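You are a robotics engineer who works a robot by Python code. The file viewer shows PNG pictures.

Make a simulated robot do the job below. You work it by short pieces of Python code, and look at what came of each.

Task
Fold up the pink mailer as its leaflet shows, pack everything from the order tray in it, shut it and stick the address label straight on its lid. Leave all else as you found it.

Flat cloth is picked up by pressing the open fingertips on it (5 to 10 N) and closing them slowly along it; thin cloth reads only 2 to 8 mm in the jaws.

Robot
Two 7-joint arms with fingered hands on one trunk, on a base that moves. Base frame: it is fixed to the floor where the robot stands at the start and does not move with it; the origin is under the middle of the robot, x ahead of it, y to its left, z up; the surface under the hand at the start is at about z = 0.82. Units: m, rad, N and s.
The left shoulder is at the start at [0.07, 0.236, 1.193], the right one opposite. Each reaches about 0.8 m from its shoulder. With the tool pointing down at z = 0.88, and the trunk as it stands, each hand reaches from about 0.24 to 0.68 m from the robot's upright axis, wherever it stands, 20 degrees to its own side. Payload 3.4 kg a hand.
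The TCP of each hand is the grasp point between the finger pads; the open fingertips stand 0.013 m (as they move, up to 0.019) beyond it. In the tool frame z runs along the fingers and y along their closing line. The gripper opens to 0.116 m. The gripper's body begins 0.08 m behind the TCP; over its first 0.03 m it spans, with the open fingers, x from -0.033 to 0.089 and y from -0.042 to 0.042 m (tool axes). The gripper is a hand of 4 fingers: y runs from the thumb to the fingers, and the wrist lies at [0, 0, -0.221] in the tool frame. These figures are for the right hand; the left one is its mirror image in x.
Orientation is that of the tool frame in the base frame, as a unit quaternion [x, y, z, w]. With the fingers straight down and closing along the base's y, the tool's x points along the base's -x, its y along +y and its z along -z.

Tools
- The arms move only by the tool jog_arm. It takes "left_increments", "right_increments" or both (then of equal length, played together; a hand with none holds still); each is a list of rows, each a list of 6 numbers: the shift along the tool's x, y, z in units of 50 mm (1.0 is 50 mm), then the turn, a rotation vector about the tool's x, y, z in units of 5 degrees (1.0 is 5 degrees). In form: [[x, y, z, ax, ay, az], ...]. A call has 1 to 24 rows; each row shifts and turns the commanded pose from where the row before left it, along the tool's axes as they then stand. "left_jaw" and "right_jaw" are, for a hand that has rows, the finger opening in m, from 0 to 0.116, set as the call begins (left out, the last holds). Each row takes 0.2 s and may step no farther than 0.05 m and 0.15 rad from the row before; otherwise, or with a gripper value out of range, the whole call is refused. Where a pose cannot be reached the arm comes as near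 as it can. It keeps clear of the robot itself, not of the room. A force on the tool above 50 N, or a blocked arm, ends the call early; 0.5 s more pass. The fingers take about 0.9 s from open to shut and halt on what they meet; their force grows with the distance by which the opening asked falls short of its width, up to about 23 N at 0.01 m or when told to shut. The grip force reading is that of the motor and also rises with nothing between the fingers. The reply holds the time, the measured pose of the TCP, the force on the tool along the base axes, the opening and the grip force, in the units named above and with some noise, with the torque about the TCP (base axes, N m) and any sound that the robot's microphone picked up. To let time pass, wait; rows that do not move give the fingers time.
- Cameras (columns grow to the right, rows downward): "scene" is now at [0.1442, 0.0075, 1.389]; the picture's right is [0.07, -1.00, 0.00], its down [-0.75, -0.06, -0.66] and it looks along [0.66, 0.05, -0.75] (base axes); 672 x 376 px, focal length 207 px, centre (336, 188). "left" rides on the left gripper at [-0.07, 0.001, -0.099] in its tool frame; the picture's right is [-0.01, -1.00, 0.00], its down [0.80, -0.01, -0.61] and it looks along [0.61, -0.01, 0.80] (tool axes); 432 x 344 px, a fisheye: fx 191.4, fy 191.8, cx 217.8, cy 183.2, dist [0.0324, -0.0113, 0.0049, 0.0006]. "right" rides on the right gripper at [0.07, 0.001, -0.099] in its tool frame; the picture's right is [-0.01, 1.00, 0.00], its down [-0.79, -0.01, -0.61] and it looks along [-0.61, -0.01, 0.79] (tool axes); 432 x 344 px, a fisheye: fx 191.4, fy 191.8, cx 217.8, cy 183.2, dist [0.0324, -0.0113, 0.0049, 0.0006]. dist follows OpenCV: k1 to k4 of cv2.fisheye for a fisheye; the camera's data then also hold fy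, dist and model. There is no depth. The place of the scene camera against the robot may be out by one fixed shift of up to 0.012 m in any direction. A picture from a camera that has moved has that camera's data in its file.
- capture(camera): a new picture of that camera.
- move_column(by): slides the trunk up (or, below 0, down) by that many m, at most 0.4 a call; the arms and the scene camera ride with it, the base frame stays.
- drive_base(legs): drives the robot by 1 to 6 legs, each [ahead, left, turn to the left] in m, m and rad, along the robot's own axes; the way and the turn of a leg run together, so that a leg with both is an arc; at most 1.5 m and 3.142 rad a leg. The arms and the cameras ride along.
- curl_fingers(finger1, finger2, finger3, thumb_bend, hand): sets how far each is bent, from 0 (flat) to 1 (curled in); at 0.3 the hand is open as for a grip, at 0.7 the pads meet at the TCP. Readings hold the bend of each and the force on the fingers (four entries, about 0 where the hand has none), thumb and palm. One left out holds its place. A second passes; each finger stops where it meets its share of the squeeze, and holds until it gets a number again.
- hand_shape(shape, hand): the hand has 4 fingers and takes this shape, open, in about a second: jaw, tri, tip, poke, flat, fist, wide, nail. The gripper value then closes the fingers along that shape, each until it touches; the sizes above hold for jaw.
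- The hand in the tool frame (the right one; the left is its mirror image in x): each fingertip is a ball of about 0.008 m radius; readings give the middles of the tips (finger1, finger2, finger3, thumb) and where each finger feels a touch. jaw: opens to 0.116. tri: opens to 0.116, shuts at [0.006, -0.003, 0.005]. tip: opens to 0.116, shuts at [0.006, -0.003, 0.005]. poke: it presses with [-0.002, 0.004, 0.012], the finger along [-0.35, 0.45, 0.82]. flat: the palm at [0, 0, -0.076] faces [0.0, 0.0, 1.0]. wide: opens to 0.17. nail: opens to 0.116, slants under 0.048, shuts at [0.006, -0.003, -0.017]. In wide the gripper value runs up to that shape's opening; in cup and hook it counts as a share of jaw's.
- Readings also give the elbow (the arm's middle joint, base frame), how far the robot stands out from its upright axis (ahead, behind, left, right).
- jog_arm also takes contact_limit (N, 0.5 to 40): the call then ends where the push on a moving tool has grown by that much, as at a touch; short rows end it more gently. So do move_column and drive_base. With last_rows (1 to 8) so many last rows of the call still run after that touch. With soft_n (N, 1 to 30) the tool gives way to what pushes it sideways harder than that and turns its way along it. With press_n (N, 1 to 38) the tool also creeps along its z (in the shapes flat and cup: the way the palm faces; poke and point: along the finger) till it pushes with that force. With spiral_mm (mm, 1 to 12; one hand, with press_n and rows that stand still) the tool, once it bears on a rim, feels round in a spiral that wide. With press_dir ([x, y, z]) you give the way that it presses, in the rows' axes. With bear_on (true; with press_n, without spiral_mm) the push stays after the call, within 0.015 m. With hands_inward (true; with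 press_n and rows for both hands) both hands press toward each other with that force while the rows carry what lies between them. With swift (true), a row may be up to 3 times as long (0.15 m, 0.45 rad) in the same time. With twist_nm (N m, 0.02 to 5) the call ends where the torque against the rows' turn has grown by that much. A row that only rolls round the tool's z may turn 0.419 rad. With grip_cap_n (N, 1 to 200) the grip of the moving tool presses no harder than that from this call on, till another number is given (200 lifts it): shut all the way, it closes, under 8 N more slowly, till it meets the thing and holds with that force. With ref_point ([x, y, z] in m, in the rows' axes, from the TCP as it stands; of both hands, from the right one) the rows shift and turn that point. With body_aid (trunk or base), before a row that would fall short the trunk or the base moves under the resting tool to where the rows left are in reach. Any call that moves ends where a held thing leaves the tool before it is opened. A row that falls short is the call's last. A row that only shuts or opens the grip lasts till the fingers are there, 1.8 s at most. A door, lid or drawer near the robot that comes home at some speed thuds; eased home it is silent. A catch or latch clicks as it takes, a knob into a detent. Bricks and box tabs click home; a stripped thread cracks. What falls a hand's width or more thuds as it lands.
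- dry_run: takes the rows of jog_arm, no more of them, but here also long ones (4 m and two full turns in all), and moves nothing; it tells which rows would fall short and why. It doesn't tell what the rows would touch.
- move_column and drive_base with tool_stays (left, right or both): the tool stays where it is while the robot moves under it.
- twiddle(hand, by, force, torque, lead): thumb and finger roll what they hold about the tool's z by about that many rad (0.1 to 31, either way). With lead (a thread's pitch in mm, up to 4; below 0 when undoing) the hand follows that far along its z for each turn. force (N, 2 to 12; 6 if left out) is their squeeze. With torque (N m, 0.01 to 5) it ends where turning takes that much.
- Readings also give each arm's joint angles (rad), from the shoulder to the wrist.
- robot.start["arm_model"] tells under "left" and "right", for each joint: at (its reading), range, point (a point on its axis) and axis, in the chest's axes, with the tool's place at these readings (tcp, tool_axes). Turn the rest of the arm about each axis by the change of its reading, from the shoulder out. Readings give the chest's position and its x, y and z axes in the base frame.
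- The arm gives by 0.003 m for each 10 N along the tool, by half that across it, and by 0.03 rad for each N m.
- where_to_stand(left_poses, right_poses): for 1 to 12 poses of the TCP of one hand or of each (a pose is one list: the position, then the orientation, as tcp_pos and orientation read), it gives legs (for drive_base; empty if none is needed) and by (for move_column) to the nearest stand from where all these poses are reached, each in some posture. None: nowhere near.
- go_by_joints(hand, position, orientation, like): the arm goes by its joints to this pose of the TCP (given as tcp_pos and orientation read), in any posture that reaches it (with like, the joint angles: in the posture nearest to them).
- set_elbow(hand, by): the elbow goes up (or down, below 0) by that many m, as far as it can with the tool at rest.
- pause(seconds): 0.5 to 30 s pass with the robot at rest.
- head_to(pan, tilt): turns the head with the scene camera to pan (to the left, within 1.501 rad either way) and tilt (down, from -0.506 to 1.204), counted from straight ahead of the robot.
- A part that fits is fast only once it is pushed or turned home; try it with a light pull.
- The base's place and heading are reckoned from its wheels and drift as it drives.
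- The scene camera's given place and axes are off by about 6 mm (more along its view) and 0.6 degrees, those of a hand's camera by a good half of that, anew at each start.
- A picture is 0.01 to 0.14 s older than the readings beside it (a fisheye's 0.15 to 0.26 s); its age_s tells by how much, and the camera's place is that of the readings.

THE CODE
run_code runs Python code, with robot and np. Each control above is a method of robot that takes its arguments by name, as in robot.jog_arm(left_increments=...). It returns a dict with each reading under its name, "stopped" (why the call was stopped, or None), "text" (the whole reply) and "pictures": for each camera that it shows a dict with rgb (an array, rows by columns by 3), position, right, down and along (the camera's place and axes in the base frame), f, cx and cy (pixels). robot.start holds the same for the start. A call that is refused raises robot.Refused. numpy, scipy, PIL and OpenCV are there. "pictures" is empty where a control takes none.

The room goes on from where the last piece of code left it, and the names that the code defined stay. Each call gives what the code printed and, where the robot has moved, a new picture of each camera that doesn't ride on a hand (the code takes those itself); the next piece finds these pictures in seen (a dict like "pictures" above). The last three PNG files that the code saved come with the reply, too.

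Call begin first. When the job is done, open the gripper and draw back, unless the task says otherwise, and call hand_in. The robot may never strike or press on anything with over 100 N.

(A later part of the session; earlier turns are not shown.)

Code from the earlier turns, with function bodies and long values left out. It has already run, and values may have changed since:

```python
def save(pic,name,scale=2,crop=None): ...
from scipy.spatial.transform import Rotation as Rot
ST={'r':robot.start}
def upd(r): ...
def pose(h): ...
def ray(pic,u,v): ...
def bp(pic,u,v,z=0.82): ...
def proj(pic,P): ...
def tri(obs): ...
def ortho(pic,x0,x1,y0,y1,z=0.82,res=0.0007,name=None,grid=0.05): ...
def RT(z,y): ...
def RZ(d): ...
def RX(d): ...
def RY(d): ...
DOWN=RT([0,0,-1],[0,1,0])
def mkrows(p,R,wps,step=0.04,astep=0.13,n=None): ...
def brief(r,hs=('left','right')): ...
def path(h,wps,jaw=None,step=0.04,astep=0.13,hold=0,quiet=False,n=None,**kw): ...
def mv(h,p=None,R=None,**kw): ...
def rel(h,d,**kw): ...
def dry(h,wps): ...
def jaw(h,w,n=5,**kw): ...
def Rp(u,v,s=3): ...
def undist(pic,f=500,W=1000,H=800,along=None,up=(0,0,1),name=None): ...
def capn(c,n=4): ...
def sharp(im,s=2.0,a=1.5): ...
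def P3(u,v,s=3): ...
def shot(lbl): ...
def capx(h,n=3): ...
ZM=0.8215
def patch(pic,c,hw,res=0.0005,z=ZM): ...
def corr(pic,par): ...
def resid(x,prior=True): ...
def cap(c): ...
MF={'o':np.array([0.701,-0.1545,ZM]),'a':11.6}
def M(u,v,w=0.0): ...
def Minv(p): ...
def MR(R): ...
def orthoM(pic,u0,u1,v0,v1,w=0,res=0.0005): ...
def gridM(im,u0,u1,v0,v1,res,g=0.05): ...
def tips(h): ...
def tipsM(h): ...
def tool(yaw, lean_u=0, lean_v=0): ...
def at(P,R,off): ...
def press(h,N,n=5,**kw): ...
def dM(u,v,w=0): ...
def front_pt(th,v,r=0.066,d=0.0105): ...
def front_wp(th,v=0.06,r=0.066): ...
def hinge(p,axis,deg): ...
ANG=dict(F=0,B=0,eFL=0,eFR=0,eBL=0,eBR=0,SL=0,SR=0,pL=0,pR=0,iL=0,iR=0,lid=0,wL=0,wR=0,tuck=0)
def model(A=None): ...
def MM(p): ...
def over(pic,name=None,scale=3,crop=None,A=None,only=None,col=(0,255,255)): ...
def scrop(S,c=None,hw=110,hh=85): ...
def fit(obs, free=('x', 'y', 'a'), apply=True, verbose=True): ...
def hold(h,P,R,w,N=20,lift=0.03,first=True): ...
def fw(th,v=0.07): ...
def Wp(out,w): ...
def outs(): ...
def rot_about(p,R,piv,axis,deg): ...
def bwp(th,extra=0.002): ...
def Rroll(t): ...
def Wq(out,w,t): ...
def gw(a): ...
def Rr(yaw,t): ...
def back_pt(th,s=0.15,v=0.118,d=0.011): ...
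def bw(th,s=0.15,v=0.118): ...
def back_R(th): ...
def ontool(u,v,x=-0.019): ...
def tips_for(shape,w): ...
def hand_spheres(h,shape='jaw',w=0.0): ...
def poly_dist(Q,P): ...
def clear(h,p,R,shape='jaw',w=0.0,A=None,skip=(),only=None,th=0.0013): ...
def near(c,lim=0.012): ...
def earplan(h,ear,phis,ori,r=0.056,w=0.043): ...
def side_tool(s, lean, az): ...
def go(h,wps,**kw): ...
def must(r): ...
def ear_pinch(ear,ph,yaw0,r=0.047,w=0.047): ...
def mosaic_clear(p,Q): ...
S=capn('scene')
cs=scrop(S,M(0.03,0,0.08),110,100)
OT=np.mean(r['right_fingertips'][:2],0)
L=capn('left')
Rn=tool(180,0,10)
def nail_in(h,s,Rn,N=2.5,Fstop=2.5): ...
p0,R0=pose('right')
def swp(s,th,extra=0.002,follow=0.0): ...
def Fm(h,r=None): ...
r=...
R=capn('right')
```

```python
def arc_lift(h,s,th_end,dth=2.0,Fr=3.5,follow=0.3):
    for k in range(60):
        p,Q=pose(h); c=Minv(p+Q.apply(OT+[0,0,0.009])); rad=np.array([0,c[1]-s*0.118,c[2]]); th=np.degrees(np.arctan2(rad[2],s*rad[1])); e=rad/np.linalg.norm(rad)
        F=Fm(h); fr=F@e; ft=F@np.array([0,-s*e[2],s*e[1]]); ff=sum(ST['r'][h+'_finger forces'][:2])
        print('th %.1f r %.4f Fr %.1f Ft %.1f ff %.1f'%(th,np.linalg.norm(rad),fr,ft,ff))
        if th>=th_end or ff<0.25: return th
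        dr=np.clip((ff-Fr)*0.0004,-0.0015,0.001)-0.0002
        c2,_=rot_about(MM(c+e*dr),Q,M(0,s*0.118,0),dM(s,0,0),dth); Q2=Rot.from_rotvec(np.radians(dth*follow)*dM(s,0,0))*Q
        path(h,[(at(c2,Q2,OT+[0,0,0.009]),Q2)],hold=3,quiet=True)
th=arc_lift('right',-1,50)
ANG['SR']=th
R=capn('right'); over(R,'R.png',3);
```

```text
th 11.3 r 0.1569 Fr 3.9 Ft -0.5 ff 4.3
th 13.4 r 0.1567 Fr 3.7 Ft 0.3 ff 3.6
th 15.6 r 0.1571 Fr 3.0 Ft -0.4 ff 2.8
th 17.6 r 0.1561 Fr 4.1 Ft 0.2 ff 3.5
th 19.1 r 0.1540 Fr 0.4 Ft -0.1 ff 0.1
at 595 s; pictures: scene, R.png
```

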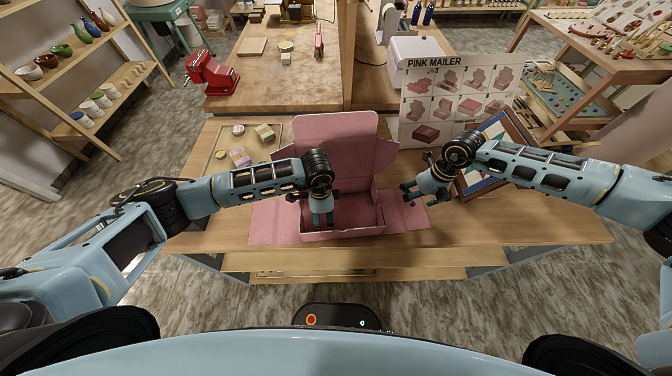

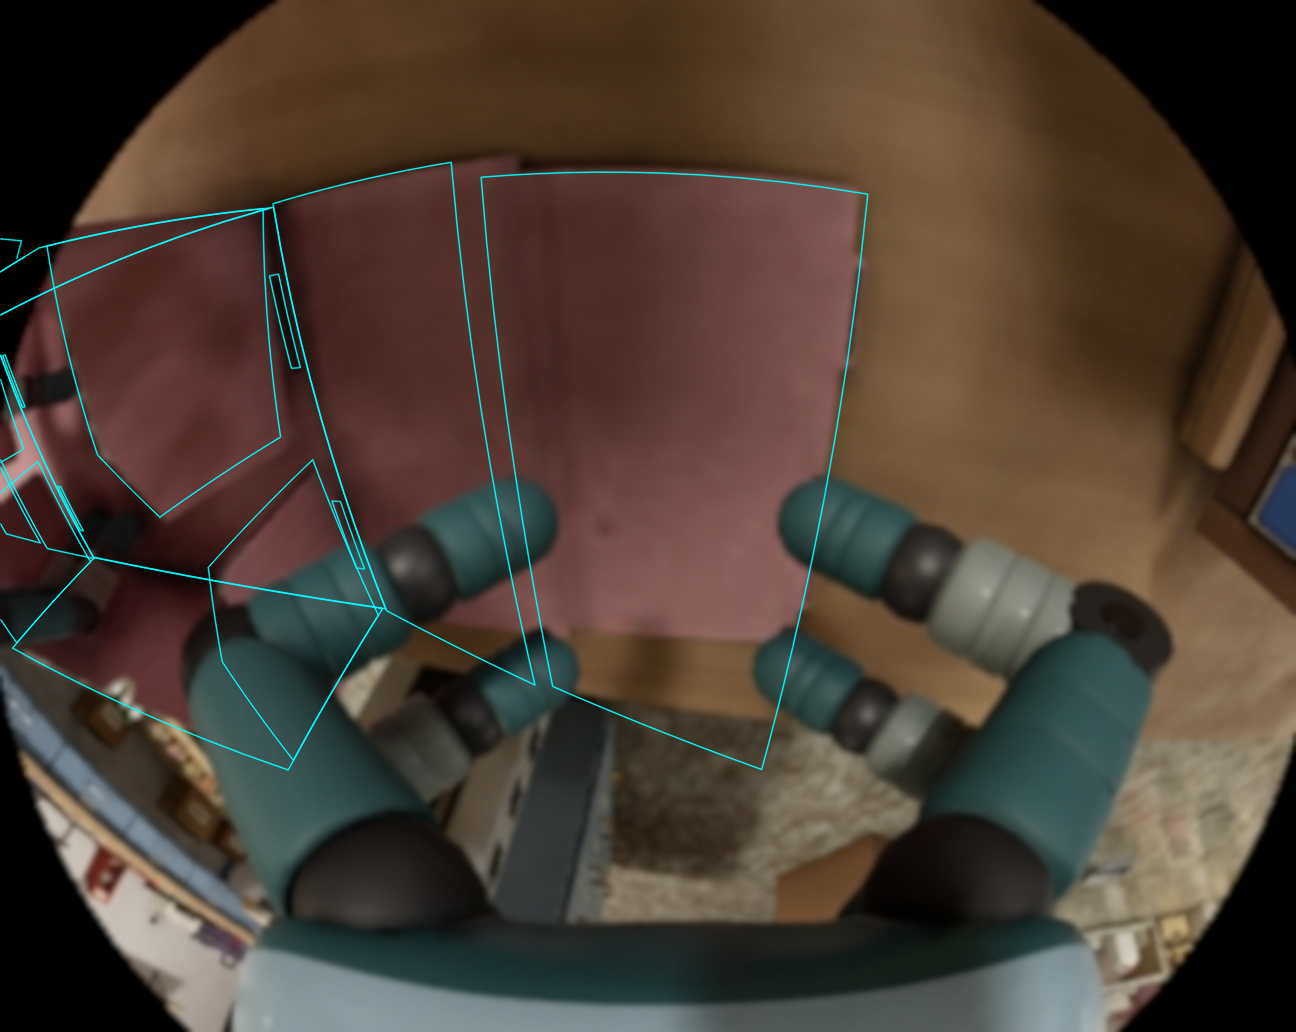

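```python
ANG['SR']=0
eR=[bp(R,*P3(*q),0.82) for q in ((650,706),(780,722),(1200,738))]; eL=[bp(L,*P3(u,v,2),0.82) for u,v in ((141,70),(147,135))]
E=np.array(eR+eL); print(E); k=np.polyfit(E[:,1],E[:,0],1); print(k,np.degrees(np.arctan(-k[0])),E[:,0]-np.polyval(k,E[:,1]))
EDGE=k
r=rel('right',[0,0,0.06],quiet=True); upd(robot.hand_shape(shape='jaw',hand='right'))
r=rel('left',[0,0,0.11],quiet=True)
r=go('left',[(M(-0.01,0.2,0.13),tool(90))],quiet=True)
r=go('right',[(M(-0.05,-0.15,0.14),tool(120)),(M(-0.079,0,0.13),tool(90))],jaw=0.04)
R=capn('right'); over(R,'R.png',2); L=capn('left'); over(L,'L.png',2);
```

```text
[[ 0.5812 -0.3722  0.82  ]
 [ 0.586  -0.426   0.82  ]
 [ 0.6079 -0.6673  0.82  ]
 [ 0.5543 -0.0065  0.82  ]
 [ 0.5566 -0.0286  0.82  ]]
[-0.0791  0.5535] 4.522926371393259 [-0.0017 -0.0012  0.0017  0.0003  0.0009]
t=603.3 
 R p=[ 0.5873 -0.1417  0.9529] z=[-0. -0. -1.] y=[-0.99 -0.14  0.  ] F=[ 0.6 -0.1  0.2] w=0.0404 gf=0.1 ff=[0.0, 0.1, 0.0, 0.0, 0.1, 0.1]
  >> right joints allow a turn about the tool's z of: [1.571, -4.538]
at 603 s; pictures: scene, R.png, L.png
```

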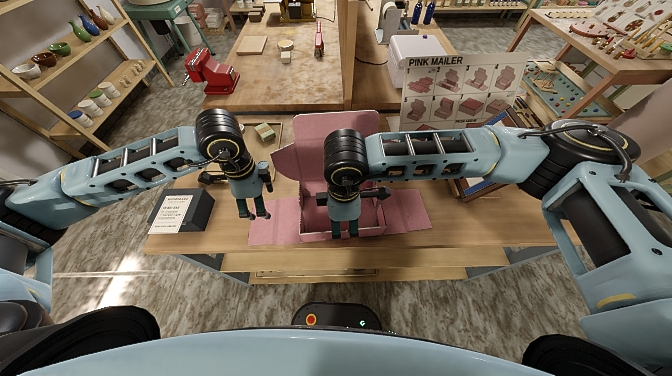

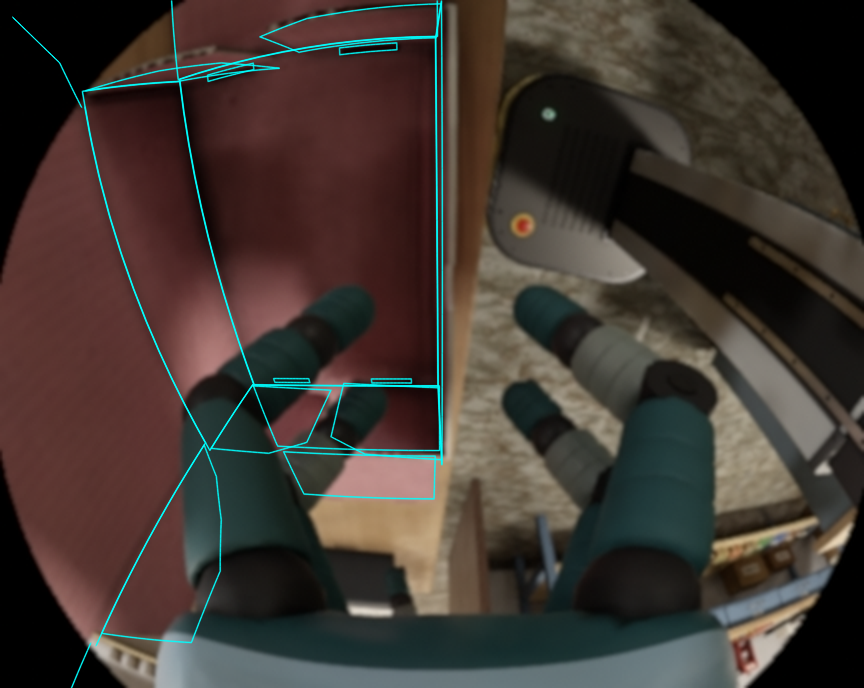

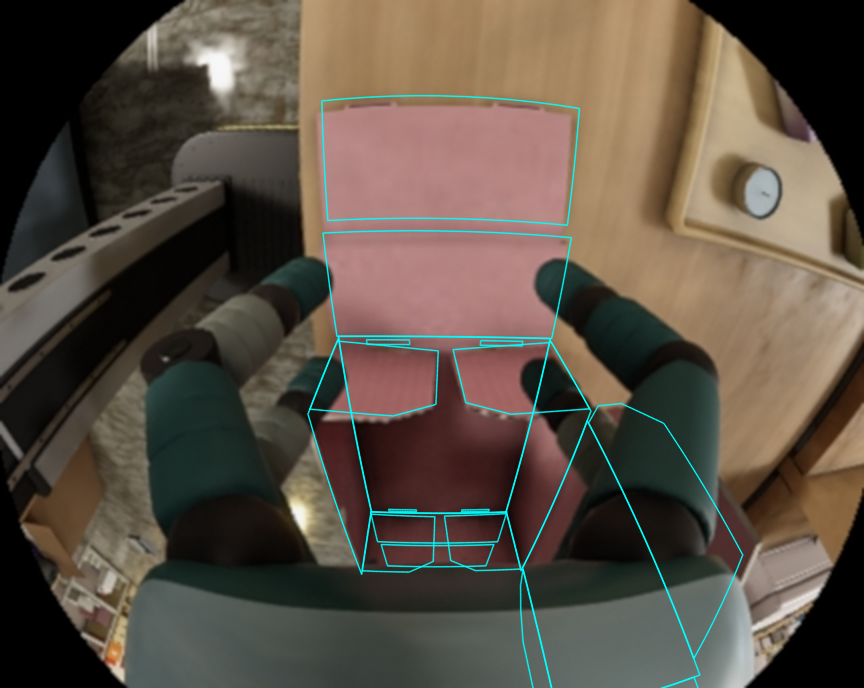

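```python
fit([(L,'iL',1,317,110,2),(L,'iL',2,573,116,2),(L,'SL',2,565,241,2),(R,'F',(1,2),451,200,2),(R,'F',(1,2),449,380,2),(R,'F',2,453,3,2)],('x','y','a','F'))
must(go('right',[(M(-0.0785,0,0.04),tool(90))],contact_limit=3))
r=jaw('right',0.0,n=6,grip_cap_n=10)
c0=Minv(pose('right')[0])
MF['a']=4.5; MF['o']=np.array([0.614,-0.132,ZM])
r=go('right',[(MM(c0),tool(90))],step=0.006,hold=3)
r=jaw('right',0.04,n=3,grip_cap_n=200)
r=go('right',[(M(-0.08,0,0.12),None),(M(-0.03,-0.17,0.125),tool(90))],jaw=0.09)
r=go('left',[(M(-0.02,0.2,0.13),tool(90))],quiet=True)
R=capn('right'); over(R,'R.png',3); L=capn('left'); over(L,'L.png',3);
```

```text
fit {'x': -4.7, 'y': -3.9, 'a': -0.5, 'F': 1.3} err mm [2.7, 1.5, 0.9, 0.3, 0.6, 3.4] 
  {'o': array([ 0.6615, -0.1356,  0.8215]), 'a': np.float64(7.487814225547747)} {'F': 89.3}
t=608.1 
 R p=[ 0.5829 -0.1474  0.8597] z=[-0.  0. -1.] y=[-0.99 -0.13  0.  ] F=[-0.2  0.1  0. ] w=0.0404 gf=0.0 ff=[0.1, 0.0, 0.1, 0.0, 0.0, 0.1]
  >> right joints allow a turn about the tool's z of: [2.094, -4.538]
t=611.1 
 R p=[ 0.5826 -0.1476  0.8597] z=[ 0.  0. -1.] y=[-0.99 -0.13 -0.  ] F=[0.2 0.8 0.6] w=0.0042 gf=10.5 ff=[4.2, 10.0, 8.9, 0.0, 5.4, 0.0]
  >> right joints allow a turn about the tool's z of: [2.094, -4.538]
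t=613.6 
 R p=[ 0.5355 -0.1389  0.8609] z=[ 0. -0. -1.] y=[-1.   -0.08  0.  ] F=[ 1.4  0.4 -0.1] w=0.0042 gf=10.0 ff=[4.8, 10.1, 10.3, 0.0, 4.8, 0.1]
  >> right joints allow a turn about the tool's z of: [1.92, -4.712]
t=615.2 
 R p=[ 0.5356 -0.1389  0.861 ] z=[ 0. -0. -1.] y=[-1.   -0.08 -0.  ] F=[1.  0.1 0. ] w=0.0399 gf=0.1 ff=[0.0, 0.0, 0.0, 0.0, 0.0, 0.1]
  >> right joints allow a turn about the tool's z of: [1.92, -4.712]
t=617.4 
 R p=[ 0.5943 -0.3043  0.9443] z=[ 0.  0. -1.] y=[-1.   -0.08 -0.  ] F=[ 0.2 -0.4  0. ] w=0.0902 gf=0.1 ff=[0.0, 0.0, 0.1, 0.0, 0.1, 0.0]
  >> right joints allow a turn about the tool's z of: [1.745, -4.189]
at 618 s; pictures: scene, R.png, L.png
```

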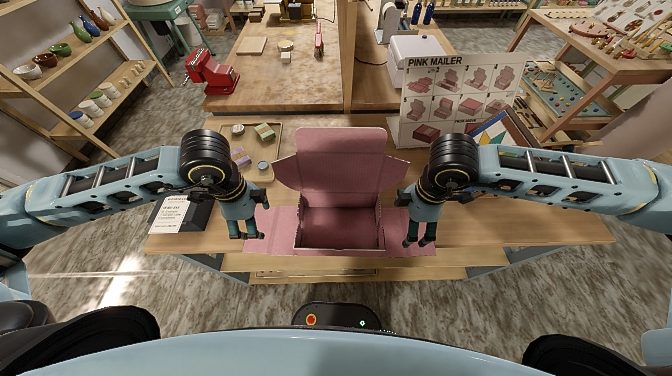

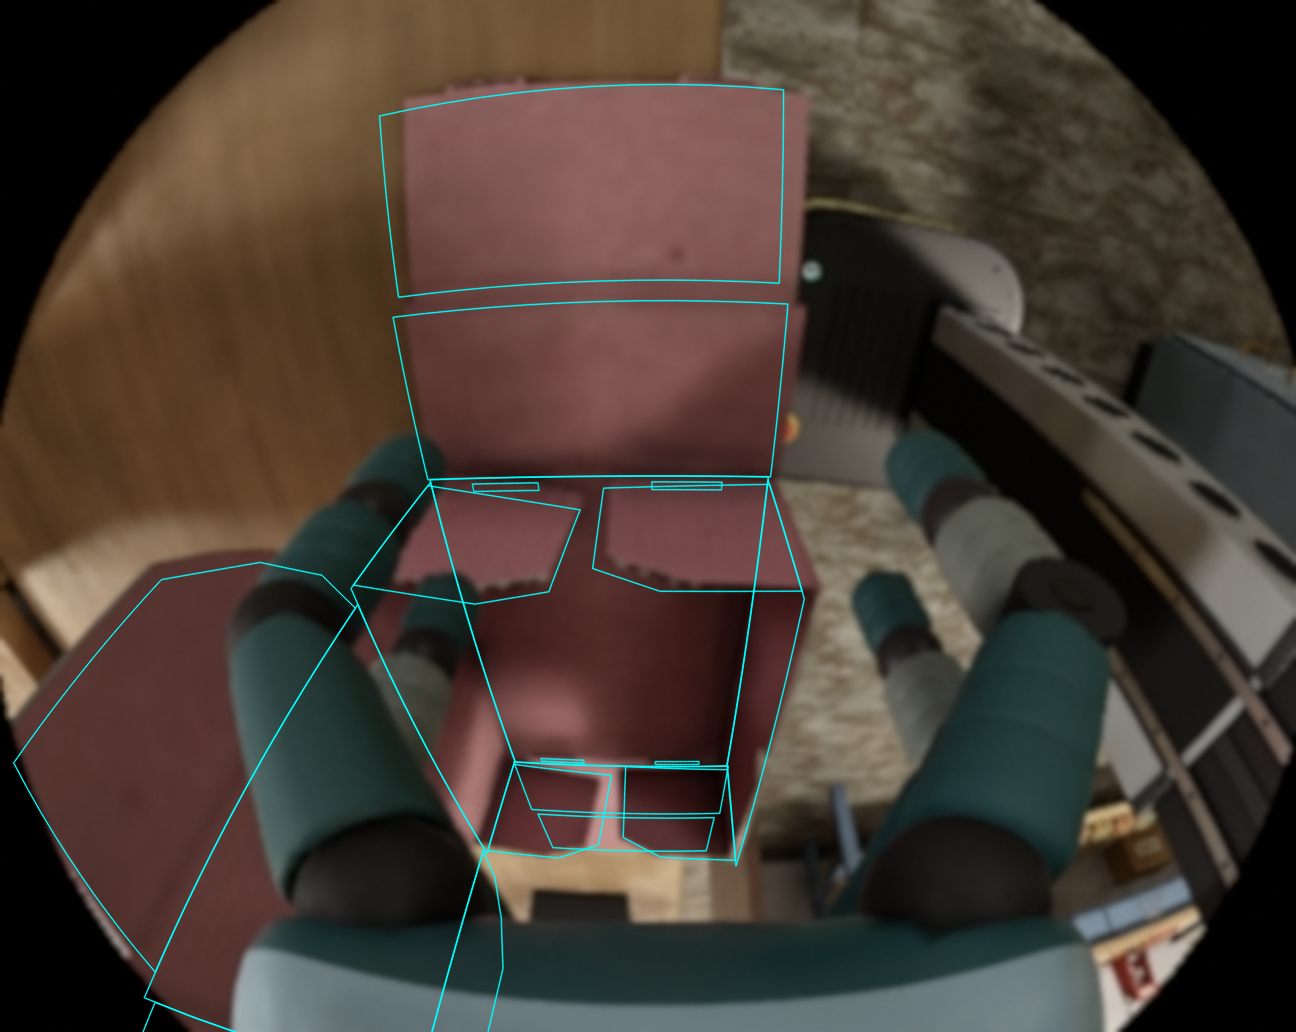

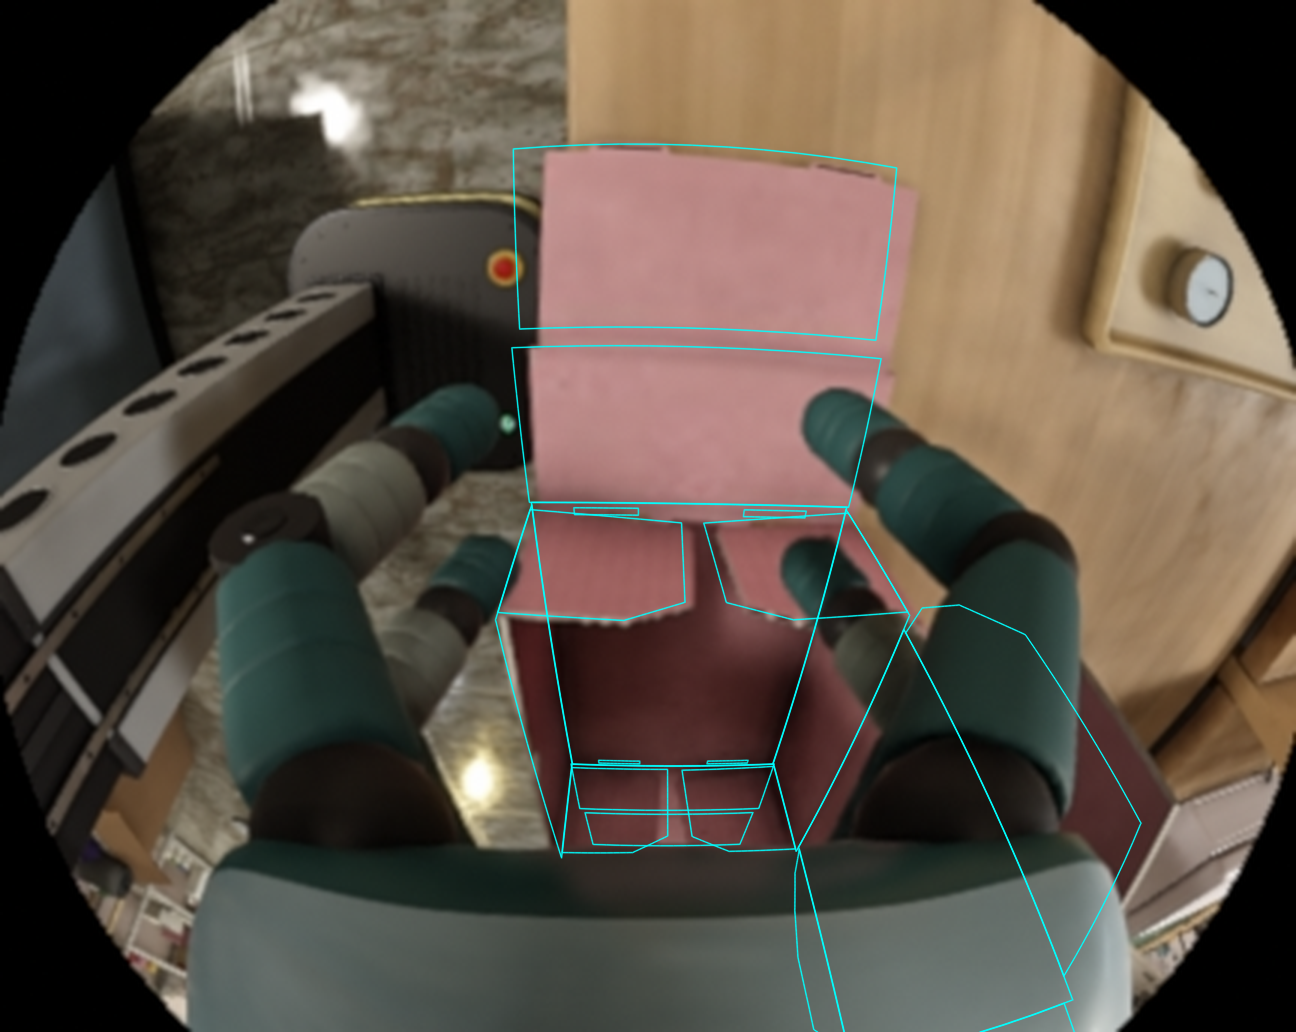

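```python
fit([(R,'iR',1,809,96),(R,'iR',2,404,100),(R,'SR',1,805,307),(L,'iL',1,545,152),(L,'iL',2,917,191),(L,'SL',1,530,346),(L,'SL',2,894,377),(L,'F',1,503,613),(R,'F',2,820,585)],('x','y','a','F'))
r=rel('left',dM(0.05,0.03,0.0),quiet=True); r=rel('right',dM(0.05,-0.07,0.0),quiet=True)
r=upd(robot.drive_base(legs=[[-0.06,0,0]])); print(r['robot x, y, heading'])
r=go('left',[(M(-0.01,0.2,0.13),tool(90)),(M(-0.002,0.05,0.125),tool(90))],jaw=0.06,quiet=True)
L=capn('left'); over(L,'L.png',3);
r=go('right',[(M(-0.04,-0.22,0.125),tool(90))],quiet=True)
R=capn('right'); over(R,'R.png',3);
```

```text
fit {'x': 0.8, 'y': -3.3, 'a': -2.2, 'F': -1.5} err mm [2.0, 2.0, 1.1, 1.7, 1.8, 0.8, 1.5, 2.7, 4.3] 
  {'o': array([ 0.6148, -0.1353,  0.8215]), 'a': np.float64(2.299059621518931)} {'F': 87.8}
[0.1875, -0.1383, -0.003]
at 625 s; pictures: scene, L.png, R.png
```

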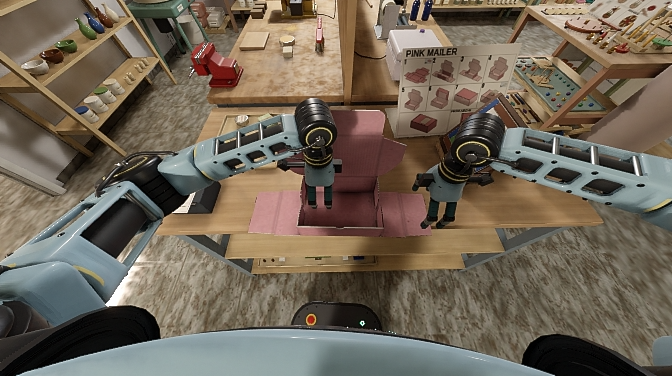

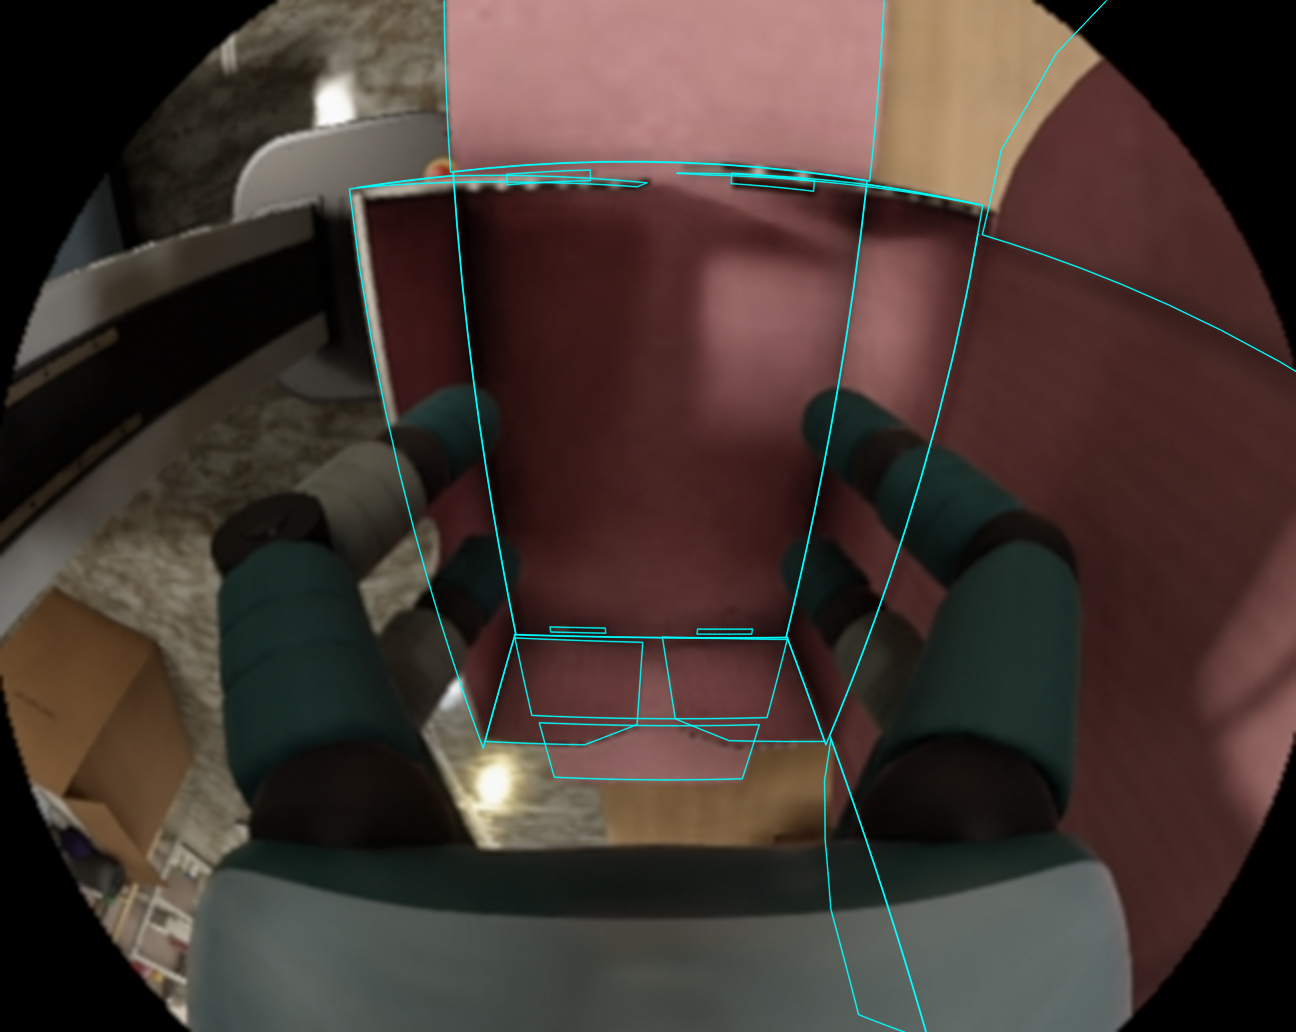

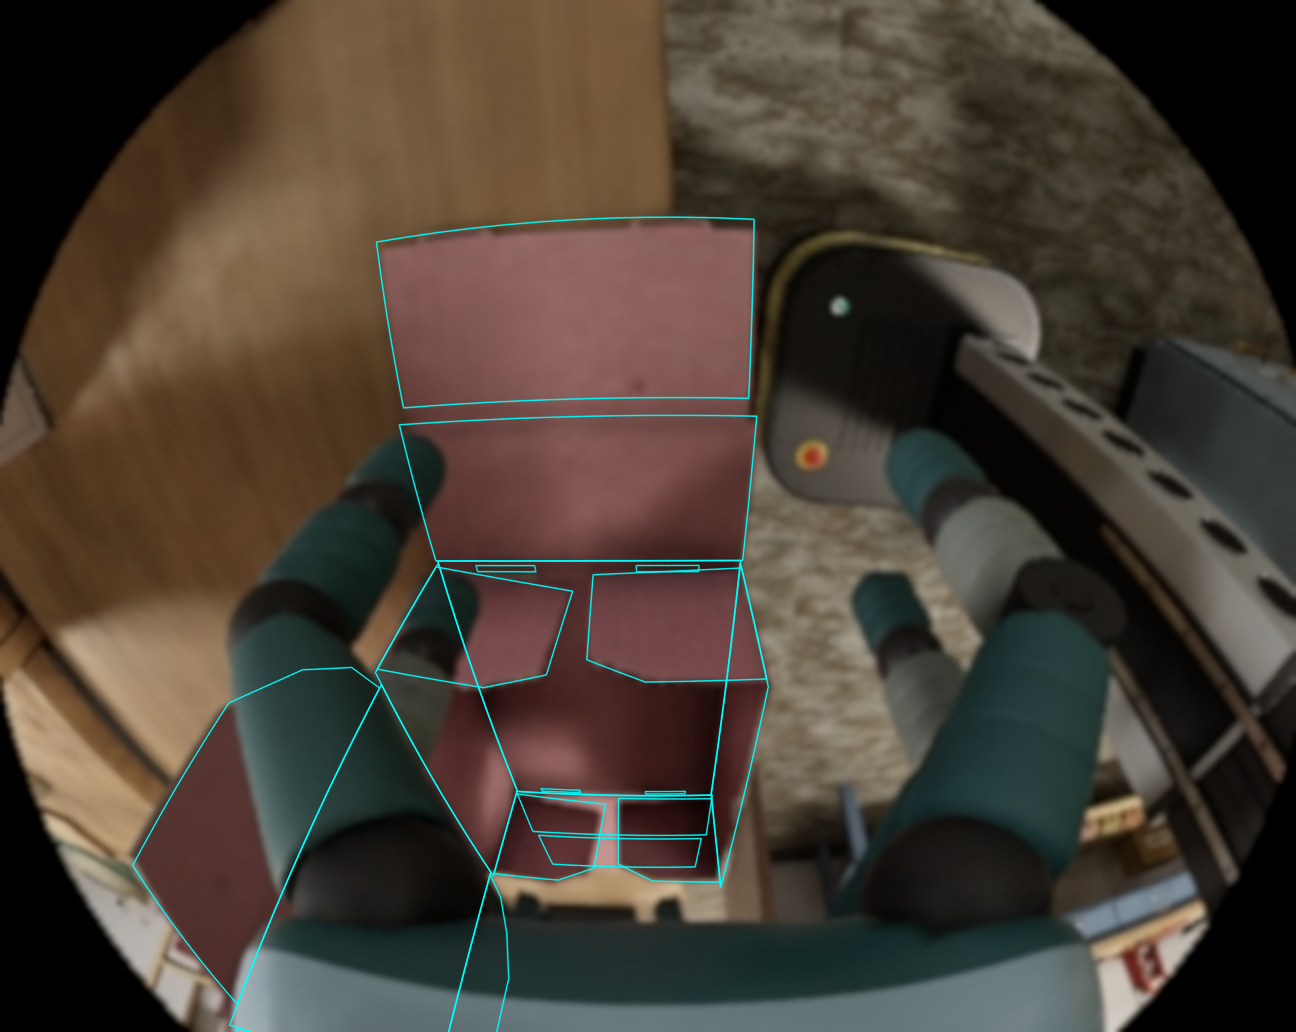

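```python
MF['o']+=dM(0.0005,0.001)
hold('left',M(0.002,0.05),tool(90),0.06,26,first=False)
upd(robot.hand_shape(shape='nail',hand='right')); r=jaw('right',0.044,n=4); OT=np.mean(r['right_fingertips'][:2],0); OT[0]=0; print(OT)
Rh=tool(90,30,0)
def hk(s,th,u=-0.056,w=-0.0125,vv=0.235):
    p,Q=rot_about(at(M(u,s*vv,w),Rh,OT),Rh,M(0,s*0.118,0),dM(s,0,0),th); return (p,Q)
for th in (0,30,60,80,92): print(th,near(clear('right',*hk(-1,th),shape='nail',w=0.044,A={'SR':th}),0.015))
dry('right',[hk(-1,0,-0.10,0.06),hk(-1,0,-0.095),hk(-1,0)]+[hk(-1,t) for t in (20,40,60,80,92)])
r=go('right',[hk(-1,0,-0.10,0.06)])
must(go('right',[hk(-1,0,-0.095,-0.0125),hk(-1,0)],contact_limit=3)); print(tipsM('right'))
r=must(go('right',[hk(-1,t) for t in np.arange(3,46,3)],hold=2,contact_limit=8)); print(r['right_elbow'])
ANG['SR']=45
R=capn('right'); over(R,'R.png',3); S=capn('scene'); cs=scrop(S,M(0.0,-0.05,0.05),100,70); over(S,'S.png',6,cs);
```

```text
t=629.7 
 L p=[ 0.6159 -0.0846  0.8366] z=[-0.  0. -1.] y=[-1.   -0.04  0.  ] F=[ 0.3  2.8 25. ] w=0.0595 gf=0.0 ff=[7.4, 7.9, 4.3, 0.0, 5.5, 0.1]
  >> left joints allow a turn about the tool's z of: [4.363, -2.269]
[[-0.0356  0.0686  0.0103]
 [-0.0371  0.0313  0.0102]
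 [ 0.0404  0.031   0.0112]
 [ 0.0401  0.068   0.0109]]
t=634.1 
 R p=[ 0.5844 -0.3547  0.9466] z=[-0.    0.01 -1.  ] y=[-1.   -0.04 -0.  ] F=[-0.4 -0.2 -0.8] w=0.0438 gf=0.1 ff=[0.0, 0.0, 0.0, 0.0, 0.1, 0.0]
  >> right joints allow a turn about the tool's z of: [1.92, -4.014]
[ 0.      0.0271 -0.0153]
0 {'iR': (-0.0009, 'dist'), 'SR': (0.012, 'dist')}
30 {'iR': (-0.0009, 'dist'), 'SR': (0.012, 'dist')}
60 {'iR': (-0.0009, 'dist'), 'SR': (0.012, 'dist')}
80 {'F': (-0.0031, 'block'), 'iR': (-0.0009, 'dist'), 'SR': (0.012, 'dist')}
92 {'F': (-0.0111, 'block'), 'iR': (-0.0009, 'dist'), 'SR': (0.012, 'dist'), 'eFR': (0.0141, 'dist')}
right hand would fall short: row 2, 8 (row 2: joint 5 at its end (1 is at the shoulder); short by 0.025 m and 0.017 rad; the last pose is in reach with the trunk moved by -0.05 m; with body_aid the robot looks for a place from which the rows are in reach)
right fingertips at the last pose, as now bent (base frame): [[0.564, -0.262, 0.958], [0.564, -0.264, 0.92], [0.609, -0.235, 0.919], [0.609, -0.234, 0.957]]
t=635.6 
 R p=[ 0.5551 -0.3729  0.8829] z=[ 0.5   0.02 -0.87] y=[-0.86 -0.04 -0.5 ] F=[ 0.6 -0.5  0.2] w=0.0438 gf=0.0 ff=[0.1, 0.0, 0.0, 0.0, 0.1, 0.0]
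  >> right joints allow a turn about the tool's z of: [1.571, -4.538]
Traceback (most recent call last):
  File "code70", line 11, in <module>
    must(go('right',[hk(-1,0,-0.095,-0.0125),hk(-1,0)],contact_limit=3)); print(tipsM('right'))
         ~~^^^^^^^^^^^^^^^^^^^^^^^^^^^^^^^^^^^^^^^^^^^^^^^^^^^^^^^^^^^^
  File "code46", line 10, in go
    if 'every row is in reach' not in t: raise RuntimeError(t[:500])
                                         ^^^^^^^^^^^^^^^^^^^^^^^^^^^
RuntimeError: right hand would fall short: row 3, 4 (row 3: joint 5 at its end (1 is at the shoulder); short by 0.01 m and 0.0 rad; another posture of the arm reaches the last pose; with body_aid the robot looks for a place from which the rows are in reach)
right fingertips at the last pose, as now bent (base frame): [[0.569, -0.39, 0.808], [0.568, -0.352, 0.808], [0.615, -0.35, 0.835], [0.617, -0.388, 0.836]]
at 636 s; pictures: scene
```

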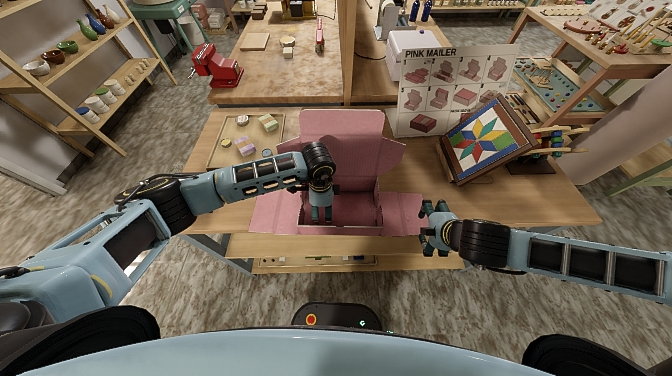

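```python
print(ST['r']['right_joint angles'],ST['r']['right_elbow'])
r=upd(robot.set_elbow(hand='right',by=-0.08)); print(r['right_joint angles'],r['right_elbow'])
dry('right',[hk(-1,0,-0.095),hk(-1,0)]+[hk(-1,t) for t in (10,20,30,42)]);
```

```text
[1.114, 1.353, -1.826, 2.482, -2.761, 1.107, 1.417] [0.3303, -0.6351, 1.1872]
[-0.124, 1.18, -0.541, 2.484, -2.784, 1.237, 1.061] [0.2697, -0.6222, 1.1097]
right hand would fall short: row 1 (row 1: joint 5 at its end (1 is at the shoulder); short by 0.026 m and 0.017 rad; another posture of the arm reaches the last pose; with body_aid the robot looks for a place from which the rows are in reach)
right fingertips at the last pose, as now bent (base frame): [[0.569, -0.363, 0.903], [0.568, -0.335, 0.877], [0.614, -0.315, 0.897], [0.616, -0.343, 0.923]]
at 638 s; pictures: scene
```

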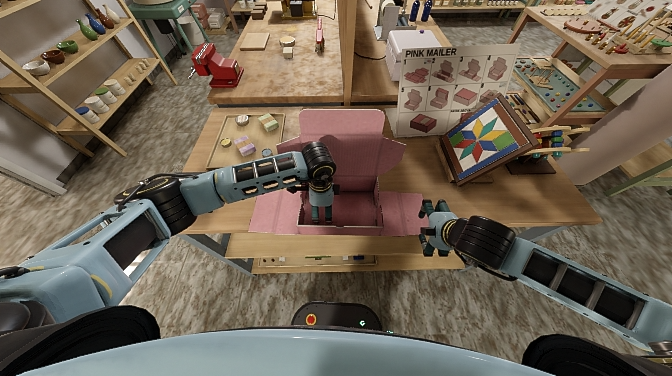

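```python
r=upd(robot.set_elbow(hand='right',by=0.06))
def ok(h,wps):
    p,R=pose(h); t=robot.dry_run(**{h+'_increments':mkrows(p,R,wps,step=10,astep=10)})['text']; return 'ok' if 'every row is in reach' in t else t[:110]
for yaw in (70,80,90,105,120):
    for tl in (22,30):
        Rh=RZ(MF['a'])*RZ(yaw-90)*RY(-tl)*RZ(90)*DOWN
        print(yaw,tl,ok('right',[hk(-1,0,-0.09,0.03),hk(-1,0,-0.09),hk(-1,0,-0.07),hk(-1,0)]+[hk(-1,t) for t in (10,20,30,42)]))
```

```text
70 22 ok
70 30 ok
80 22 ok
80 30 ok
90 22 ok
90 30 right hand would fall short: row 2 (row 2: joint 5 at its end (1 is at the shoulder); short by 0.021 m and 0.0
105 22 ok
105 30 ok
120 22 ok
120 30 ok
at 639 s; pictures: scene
```

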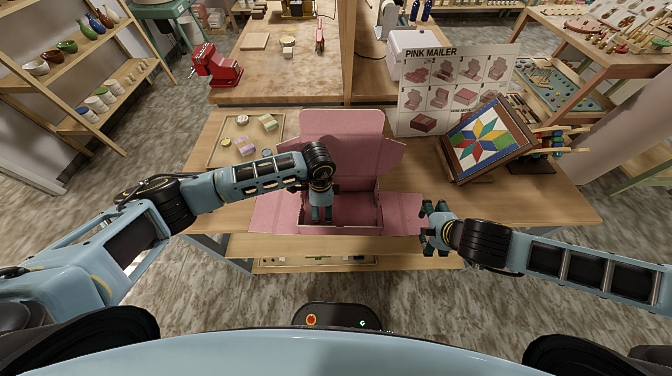

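```python
Rh=RZ(MF['a'])*RZ(12)*RY(-28)*RZ(90)*DOWN
print(near(clear('right',*hk(-1,0,-0.058),shape='nail',w=0.044),0.02), near(clear('right',*hk(-1,42,-0.058),shape='nail',w=0.044,A={'SR':42}),0.02))
must(go('right',[hk(-1,0,-0.095,0.03),hk(-1,0,-0.093,-0.011),hk(-1,0,-0.060,-0.012)],contact_limit=3)); print(tipsM('right'))
r=must(go('right',[hk(-1,t,-0.060+0.008*min(1,max(0,t-9)/6),-0.012) for t in np.arange(3,43,3)],hold=2,contact_limit=8)); print(r['right_elbow'])
ANG['SR']=42
R=capn('right'); over(R,'R.png',3); S=capn('scene'); cs=scrop(S,M(0.0,-0.05,0.05),100,70); over(S,'S.png',6,cs);
```

```text
{'iR': (-0.002, 'dist'), 'SR': (0.0073, 'tip')} {'iR': (-0.002, 'dist'), 'SR': (0.0073, 'tip')}
t=644.2 
 R p=[ 0.5936 -0.363   0.8079] z=[ 0.46  0.11 -0.88] y=[-0.86 -0.21 -0.47] F=[-0.6  0.3  0.3] w=0.0442 gf=0.1 ff=[0.6, 0.0, 0.1, 0.1, 0.4, 0.0]
  >> right joints allow a turn about the tool's z of: [2.967, -4.538]
[[-0.0576 -0.2528 -0.0128]
 [-0.0649 -0.2153 -0.0128]
 [-0.0184 -0.2052  0.0123]
 [-0.0093 -0.243   0.013 ]]
t=648.4 
 R p=[ 0.6022 -0.3453  0.8867] z=[ 0.49 -0.5  -0.72] y=[-0.84 -0.49 -0.23] F=[-3.3 -1.6 -1.4] w=0.0436 gf=0.1 ff=[1.6, 4.0, 0.0, 0.0, 3.3, 0.1]
  >> right joints allow a turn about the tool's z of: [2.094, -4.538]
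[0.4494, -0.5277, 1.1063]
at 648 s; pictures: scene, R.png, S.png
```

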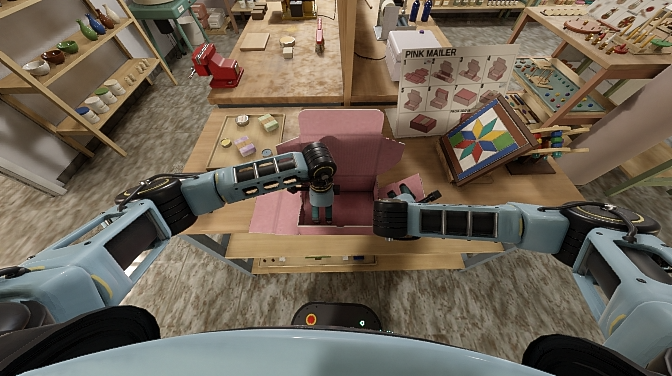

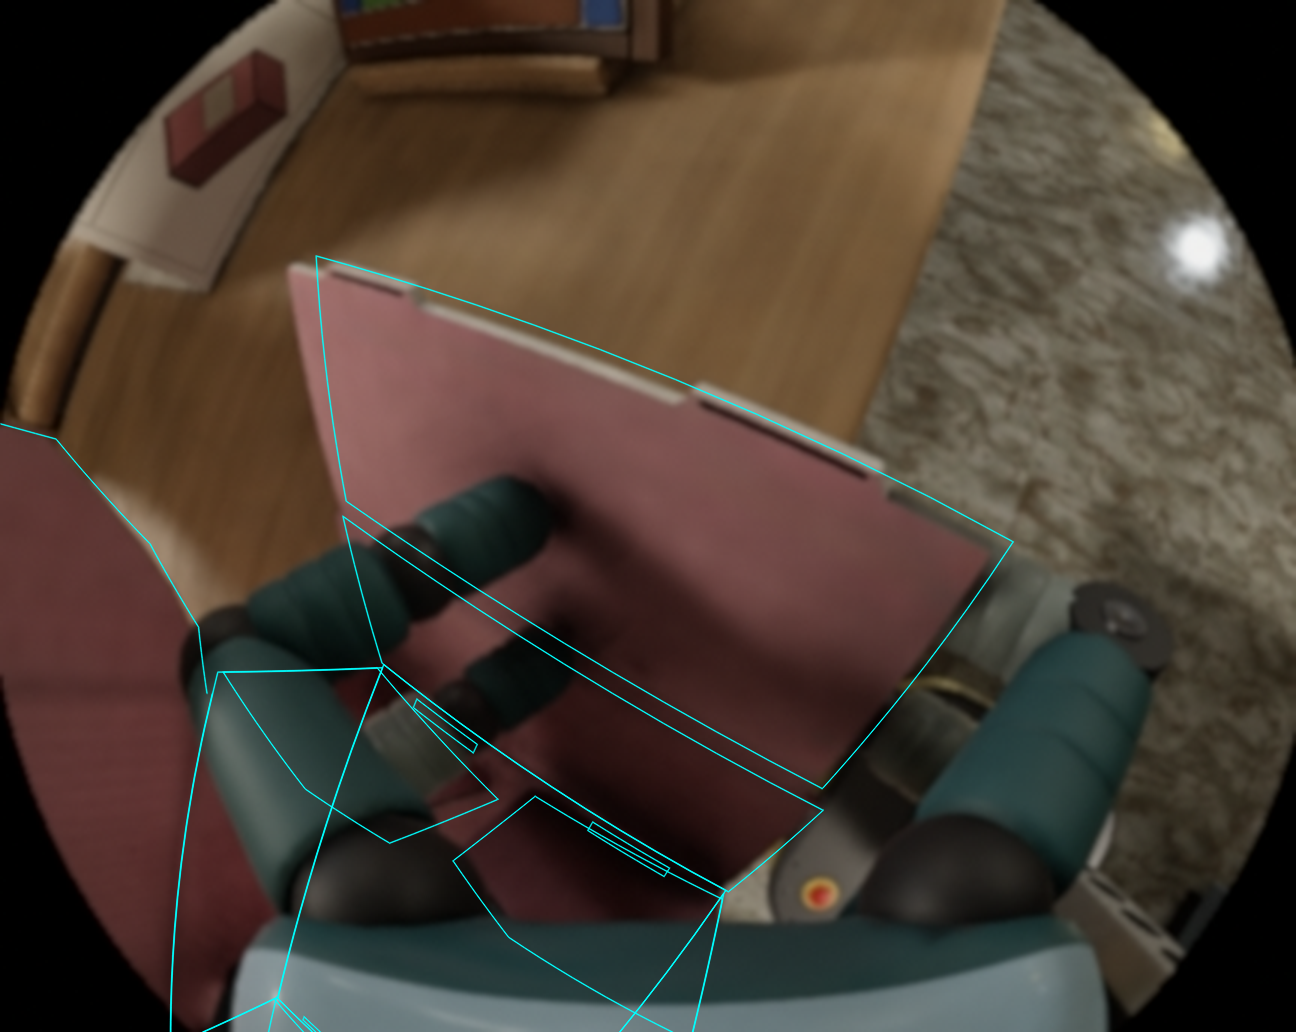

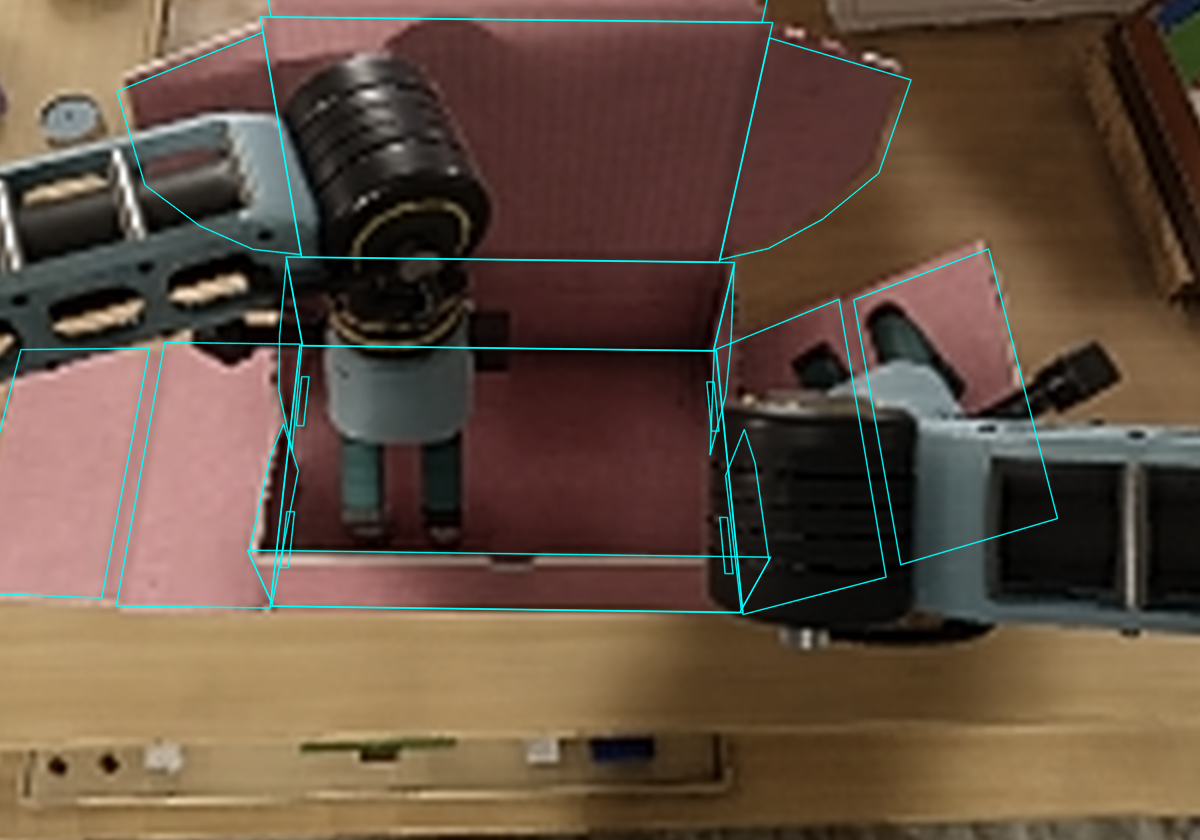

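```python
r=go('right',[hk(-1,38,-0.060,-0.012),hk(-1,30,-0.062,-0.012),hk(-1,25,-0.066,-0.012),hk(-1,24,-0.10,-0.012)],step=0.01)
Rv=tool(180,0,12)
r=go('right',[hk(-1,24,-0.11,0.07),(M(-0.03,-0.27,0.15),Rv)])
ANG['SR']=27
R=capn('right'); over(R,'R.png',3);
```

```text
t=650.9 
 R p=[ 0.554  -0.3593  0.8544] z=[ 0.47 -0.25 -0.85] y=[-0.85 -0.39 -0.36] F=[-0.7  0.4  0. ] w=0.0443 gf=0.1 ff=[0.1, 0.0, 0.0, 0.0, 0.0, 0.1]
  >> right joints allow a turn about the tool's z of: [1.92, -4.712]
Traceback (most recent call last):
  File "code74", line 4, in <module>
    r=go('right',[hk(-1,24,-0.11,0.07),(M(-0.03,-0.27,0.15),Rv)])
  File "code46", line 10, in go
    if 'every row is in reach' not in t: raise RuntimeError(t[:500])
                                         ^^^^^^^^^^^^^^^^^^^^^^^^^^^
RuntimeError: right hand would fall short: row 7 (row 7: joint 4 at its end (1 is at the shoulder); short by 0.011 m and 0.14 rad; another posture of the arm reaches the last pose; with body_aid the robot looks for a place from which the rows are in reach)
right fingertips at the last pose, as now bent (base frame): [[0.618, -0.434, 0.981], [0.58, -0.436, 0.981], [0.578, -0.382, 0.992], [0.616, -0.38, 0.991]]
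at 651 s; pictures: scene
```

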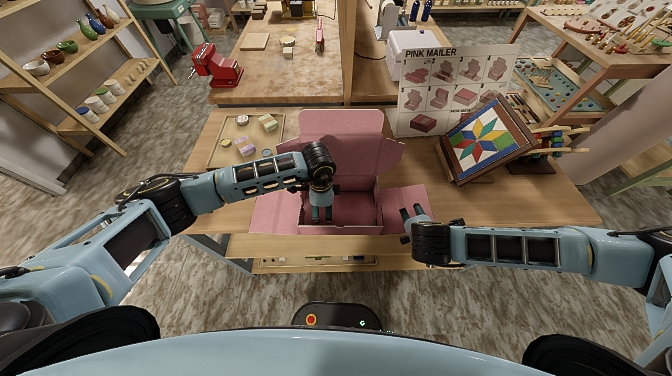

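```python
p,Q=pose('right'); Q2=RZ(MF['a'])*RZ(12)*RY(-5)*RZ(90)*DOWN
wps=[(p+dM(-0.01,0,0.035),Q),(p+dM(-0.01,0,0.075),Q2),(M(-0.05,-0.26,0.15),tool(130)),(M(-0.02,-0.27,0.15),Rv)]
print(ok('right',wps))
r=go('right',wps)
ANG['SR']=27
R=capn('right'); over(R,'R.png',3);
```

```text
ok
t=654.7 
 R p=[ 0.6086 -0.4042  0.9711] z=[-0.01  0.2  -0.98] y=[ 0.03 -0.98 -0.2 ] F=[1.1 0.3 0.6] w=0.0443 gf=0.0 ff=[0.0, 0.1, 0.0, 0.0, 0.0, 0.0]
  >> right joints allow a turn about the tool's z of: [3.84, -2.094]
at 655 s; pictures: scene, R.png
```

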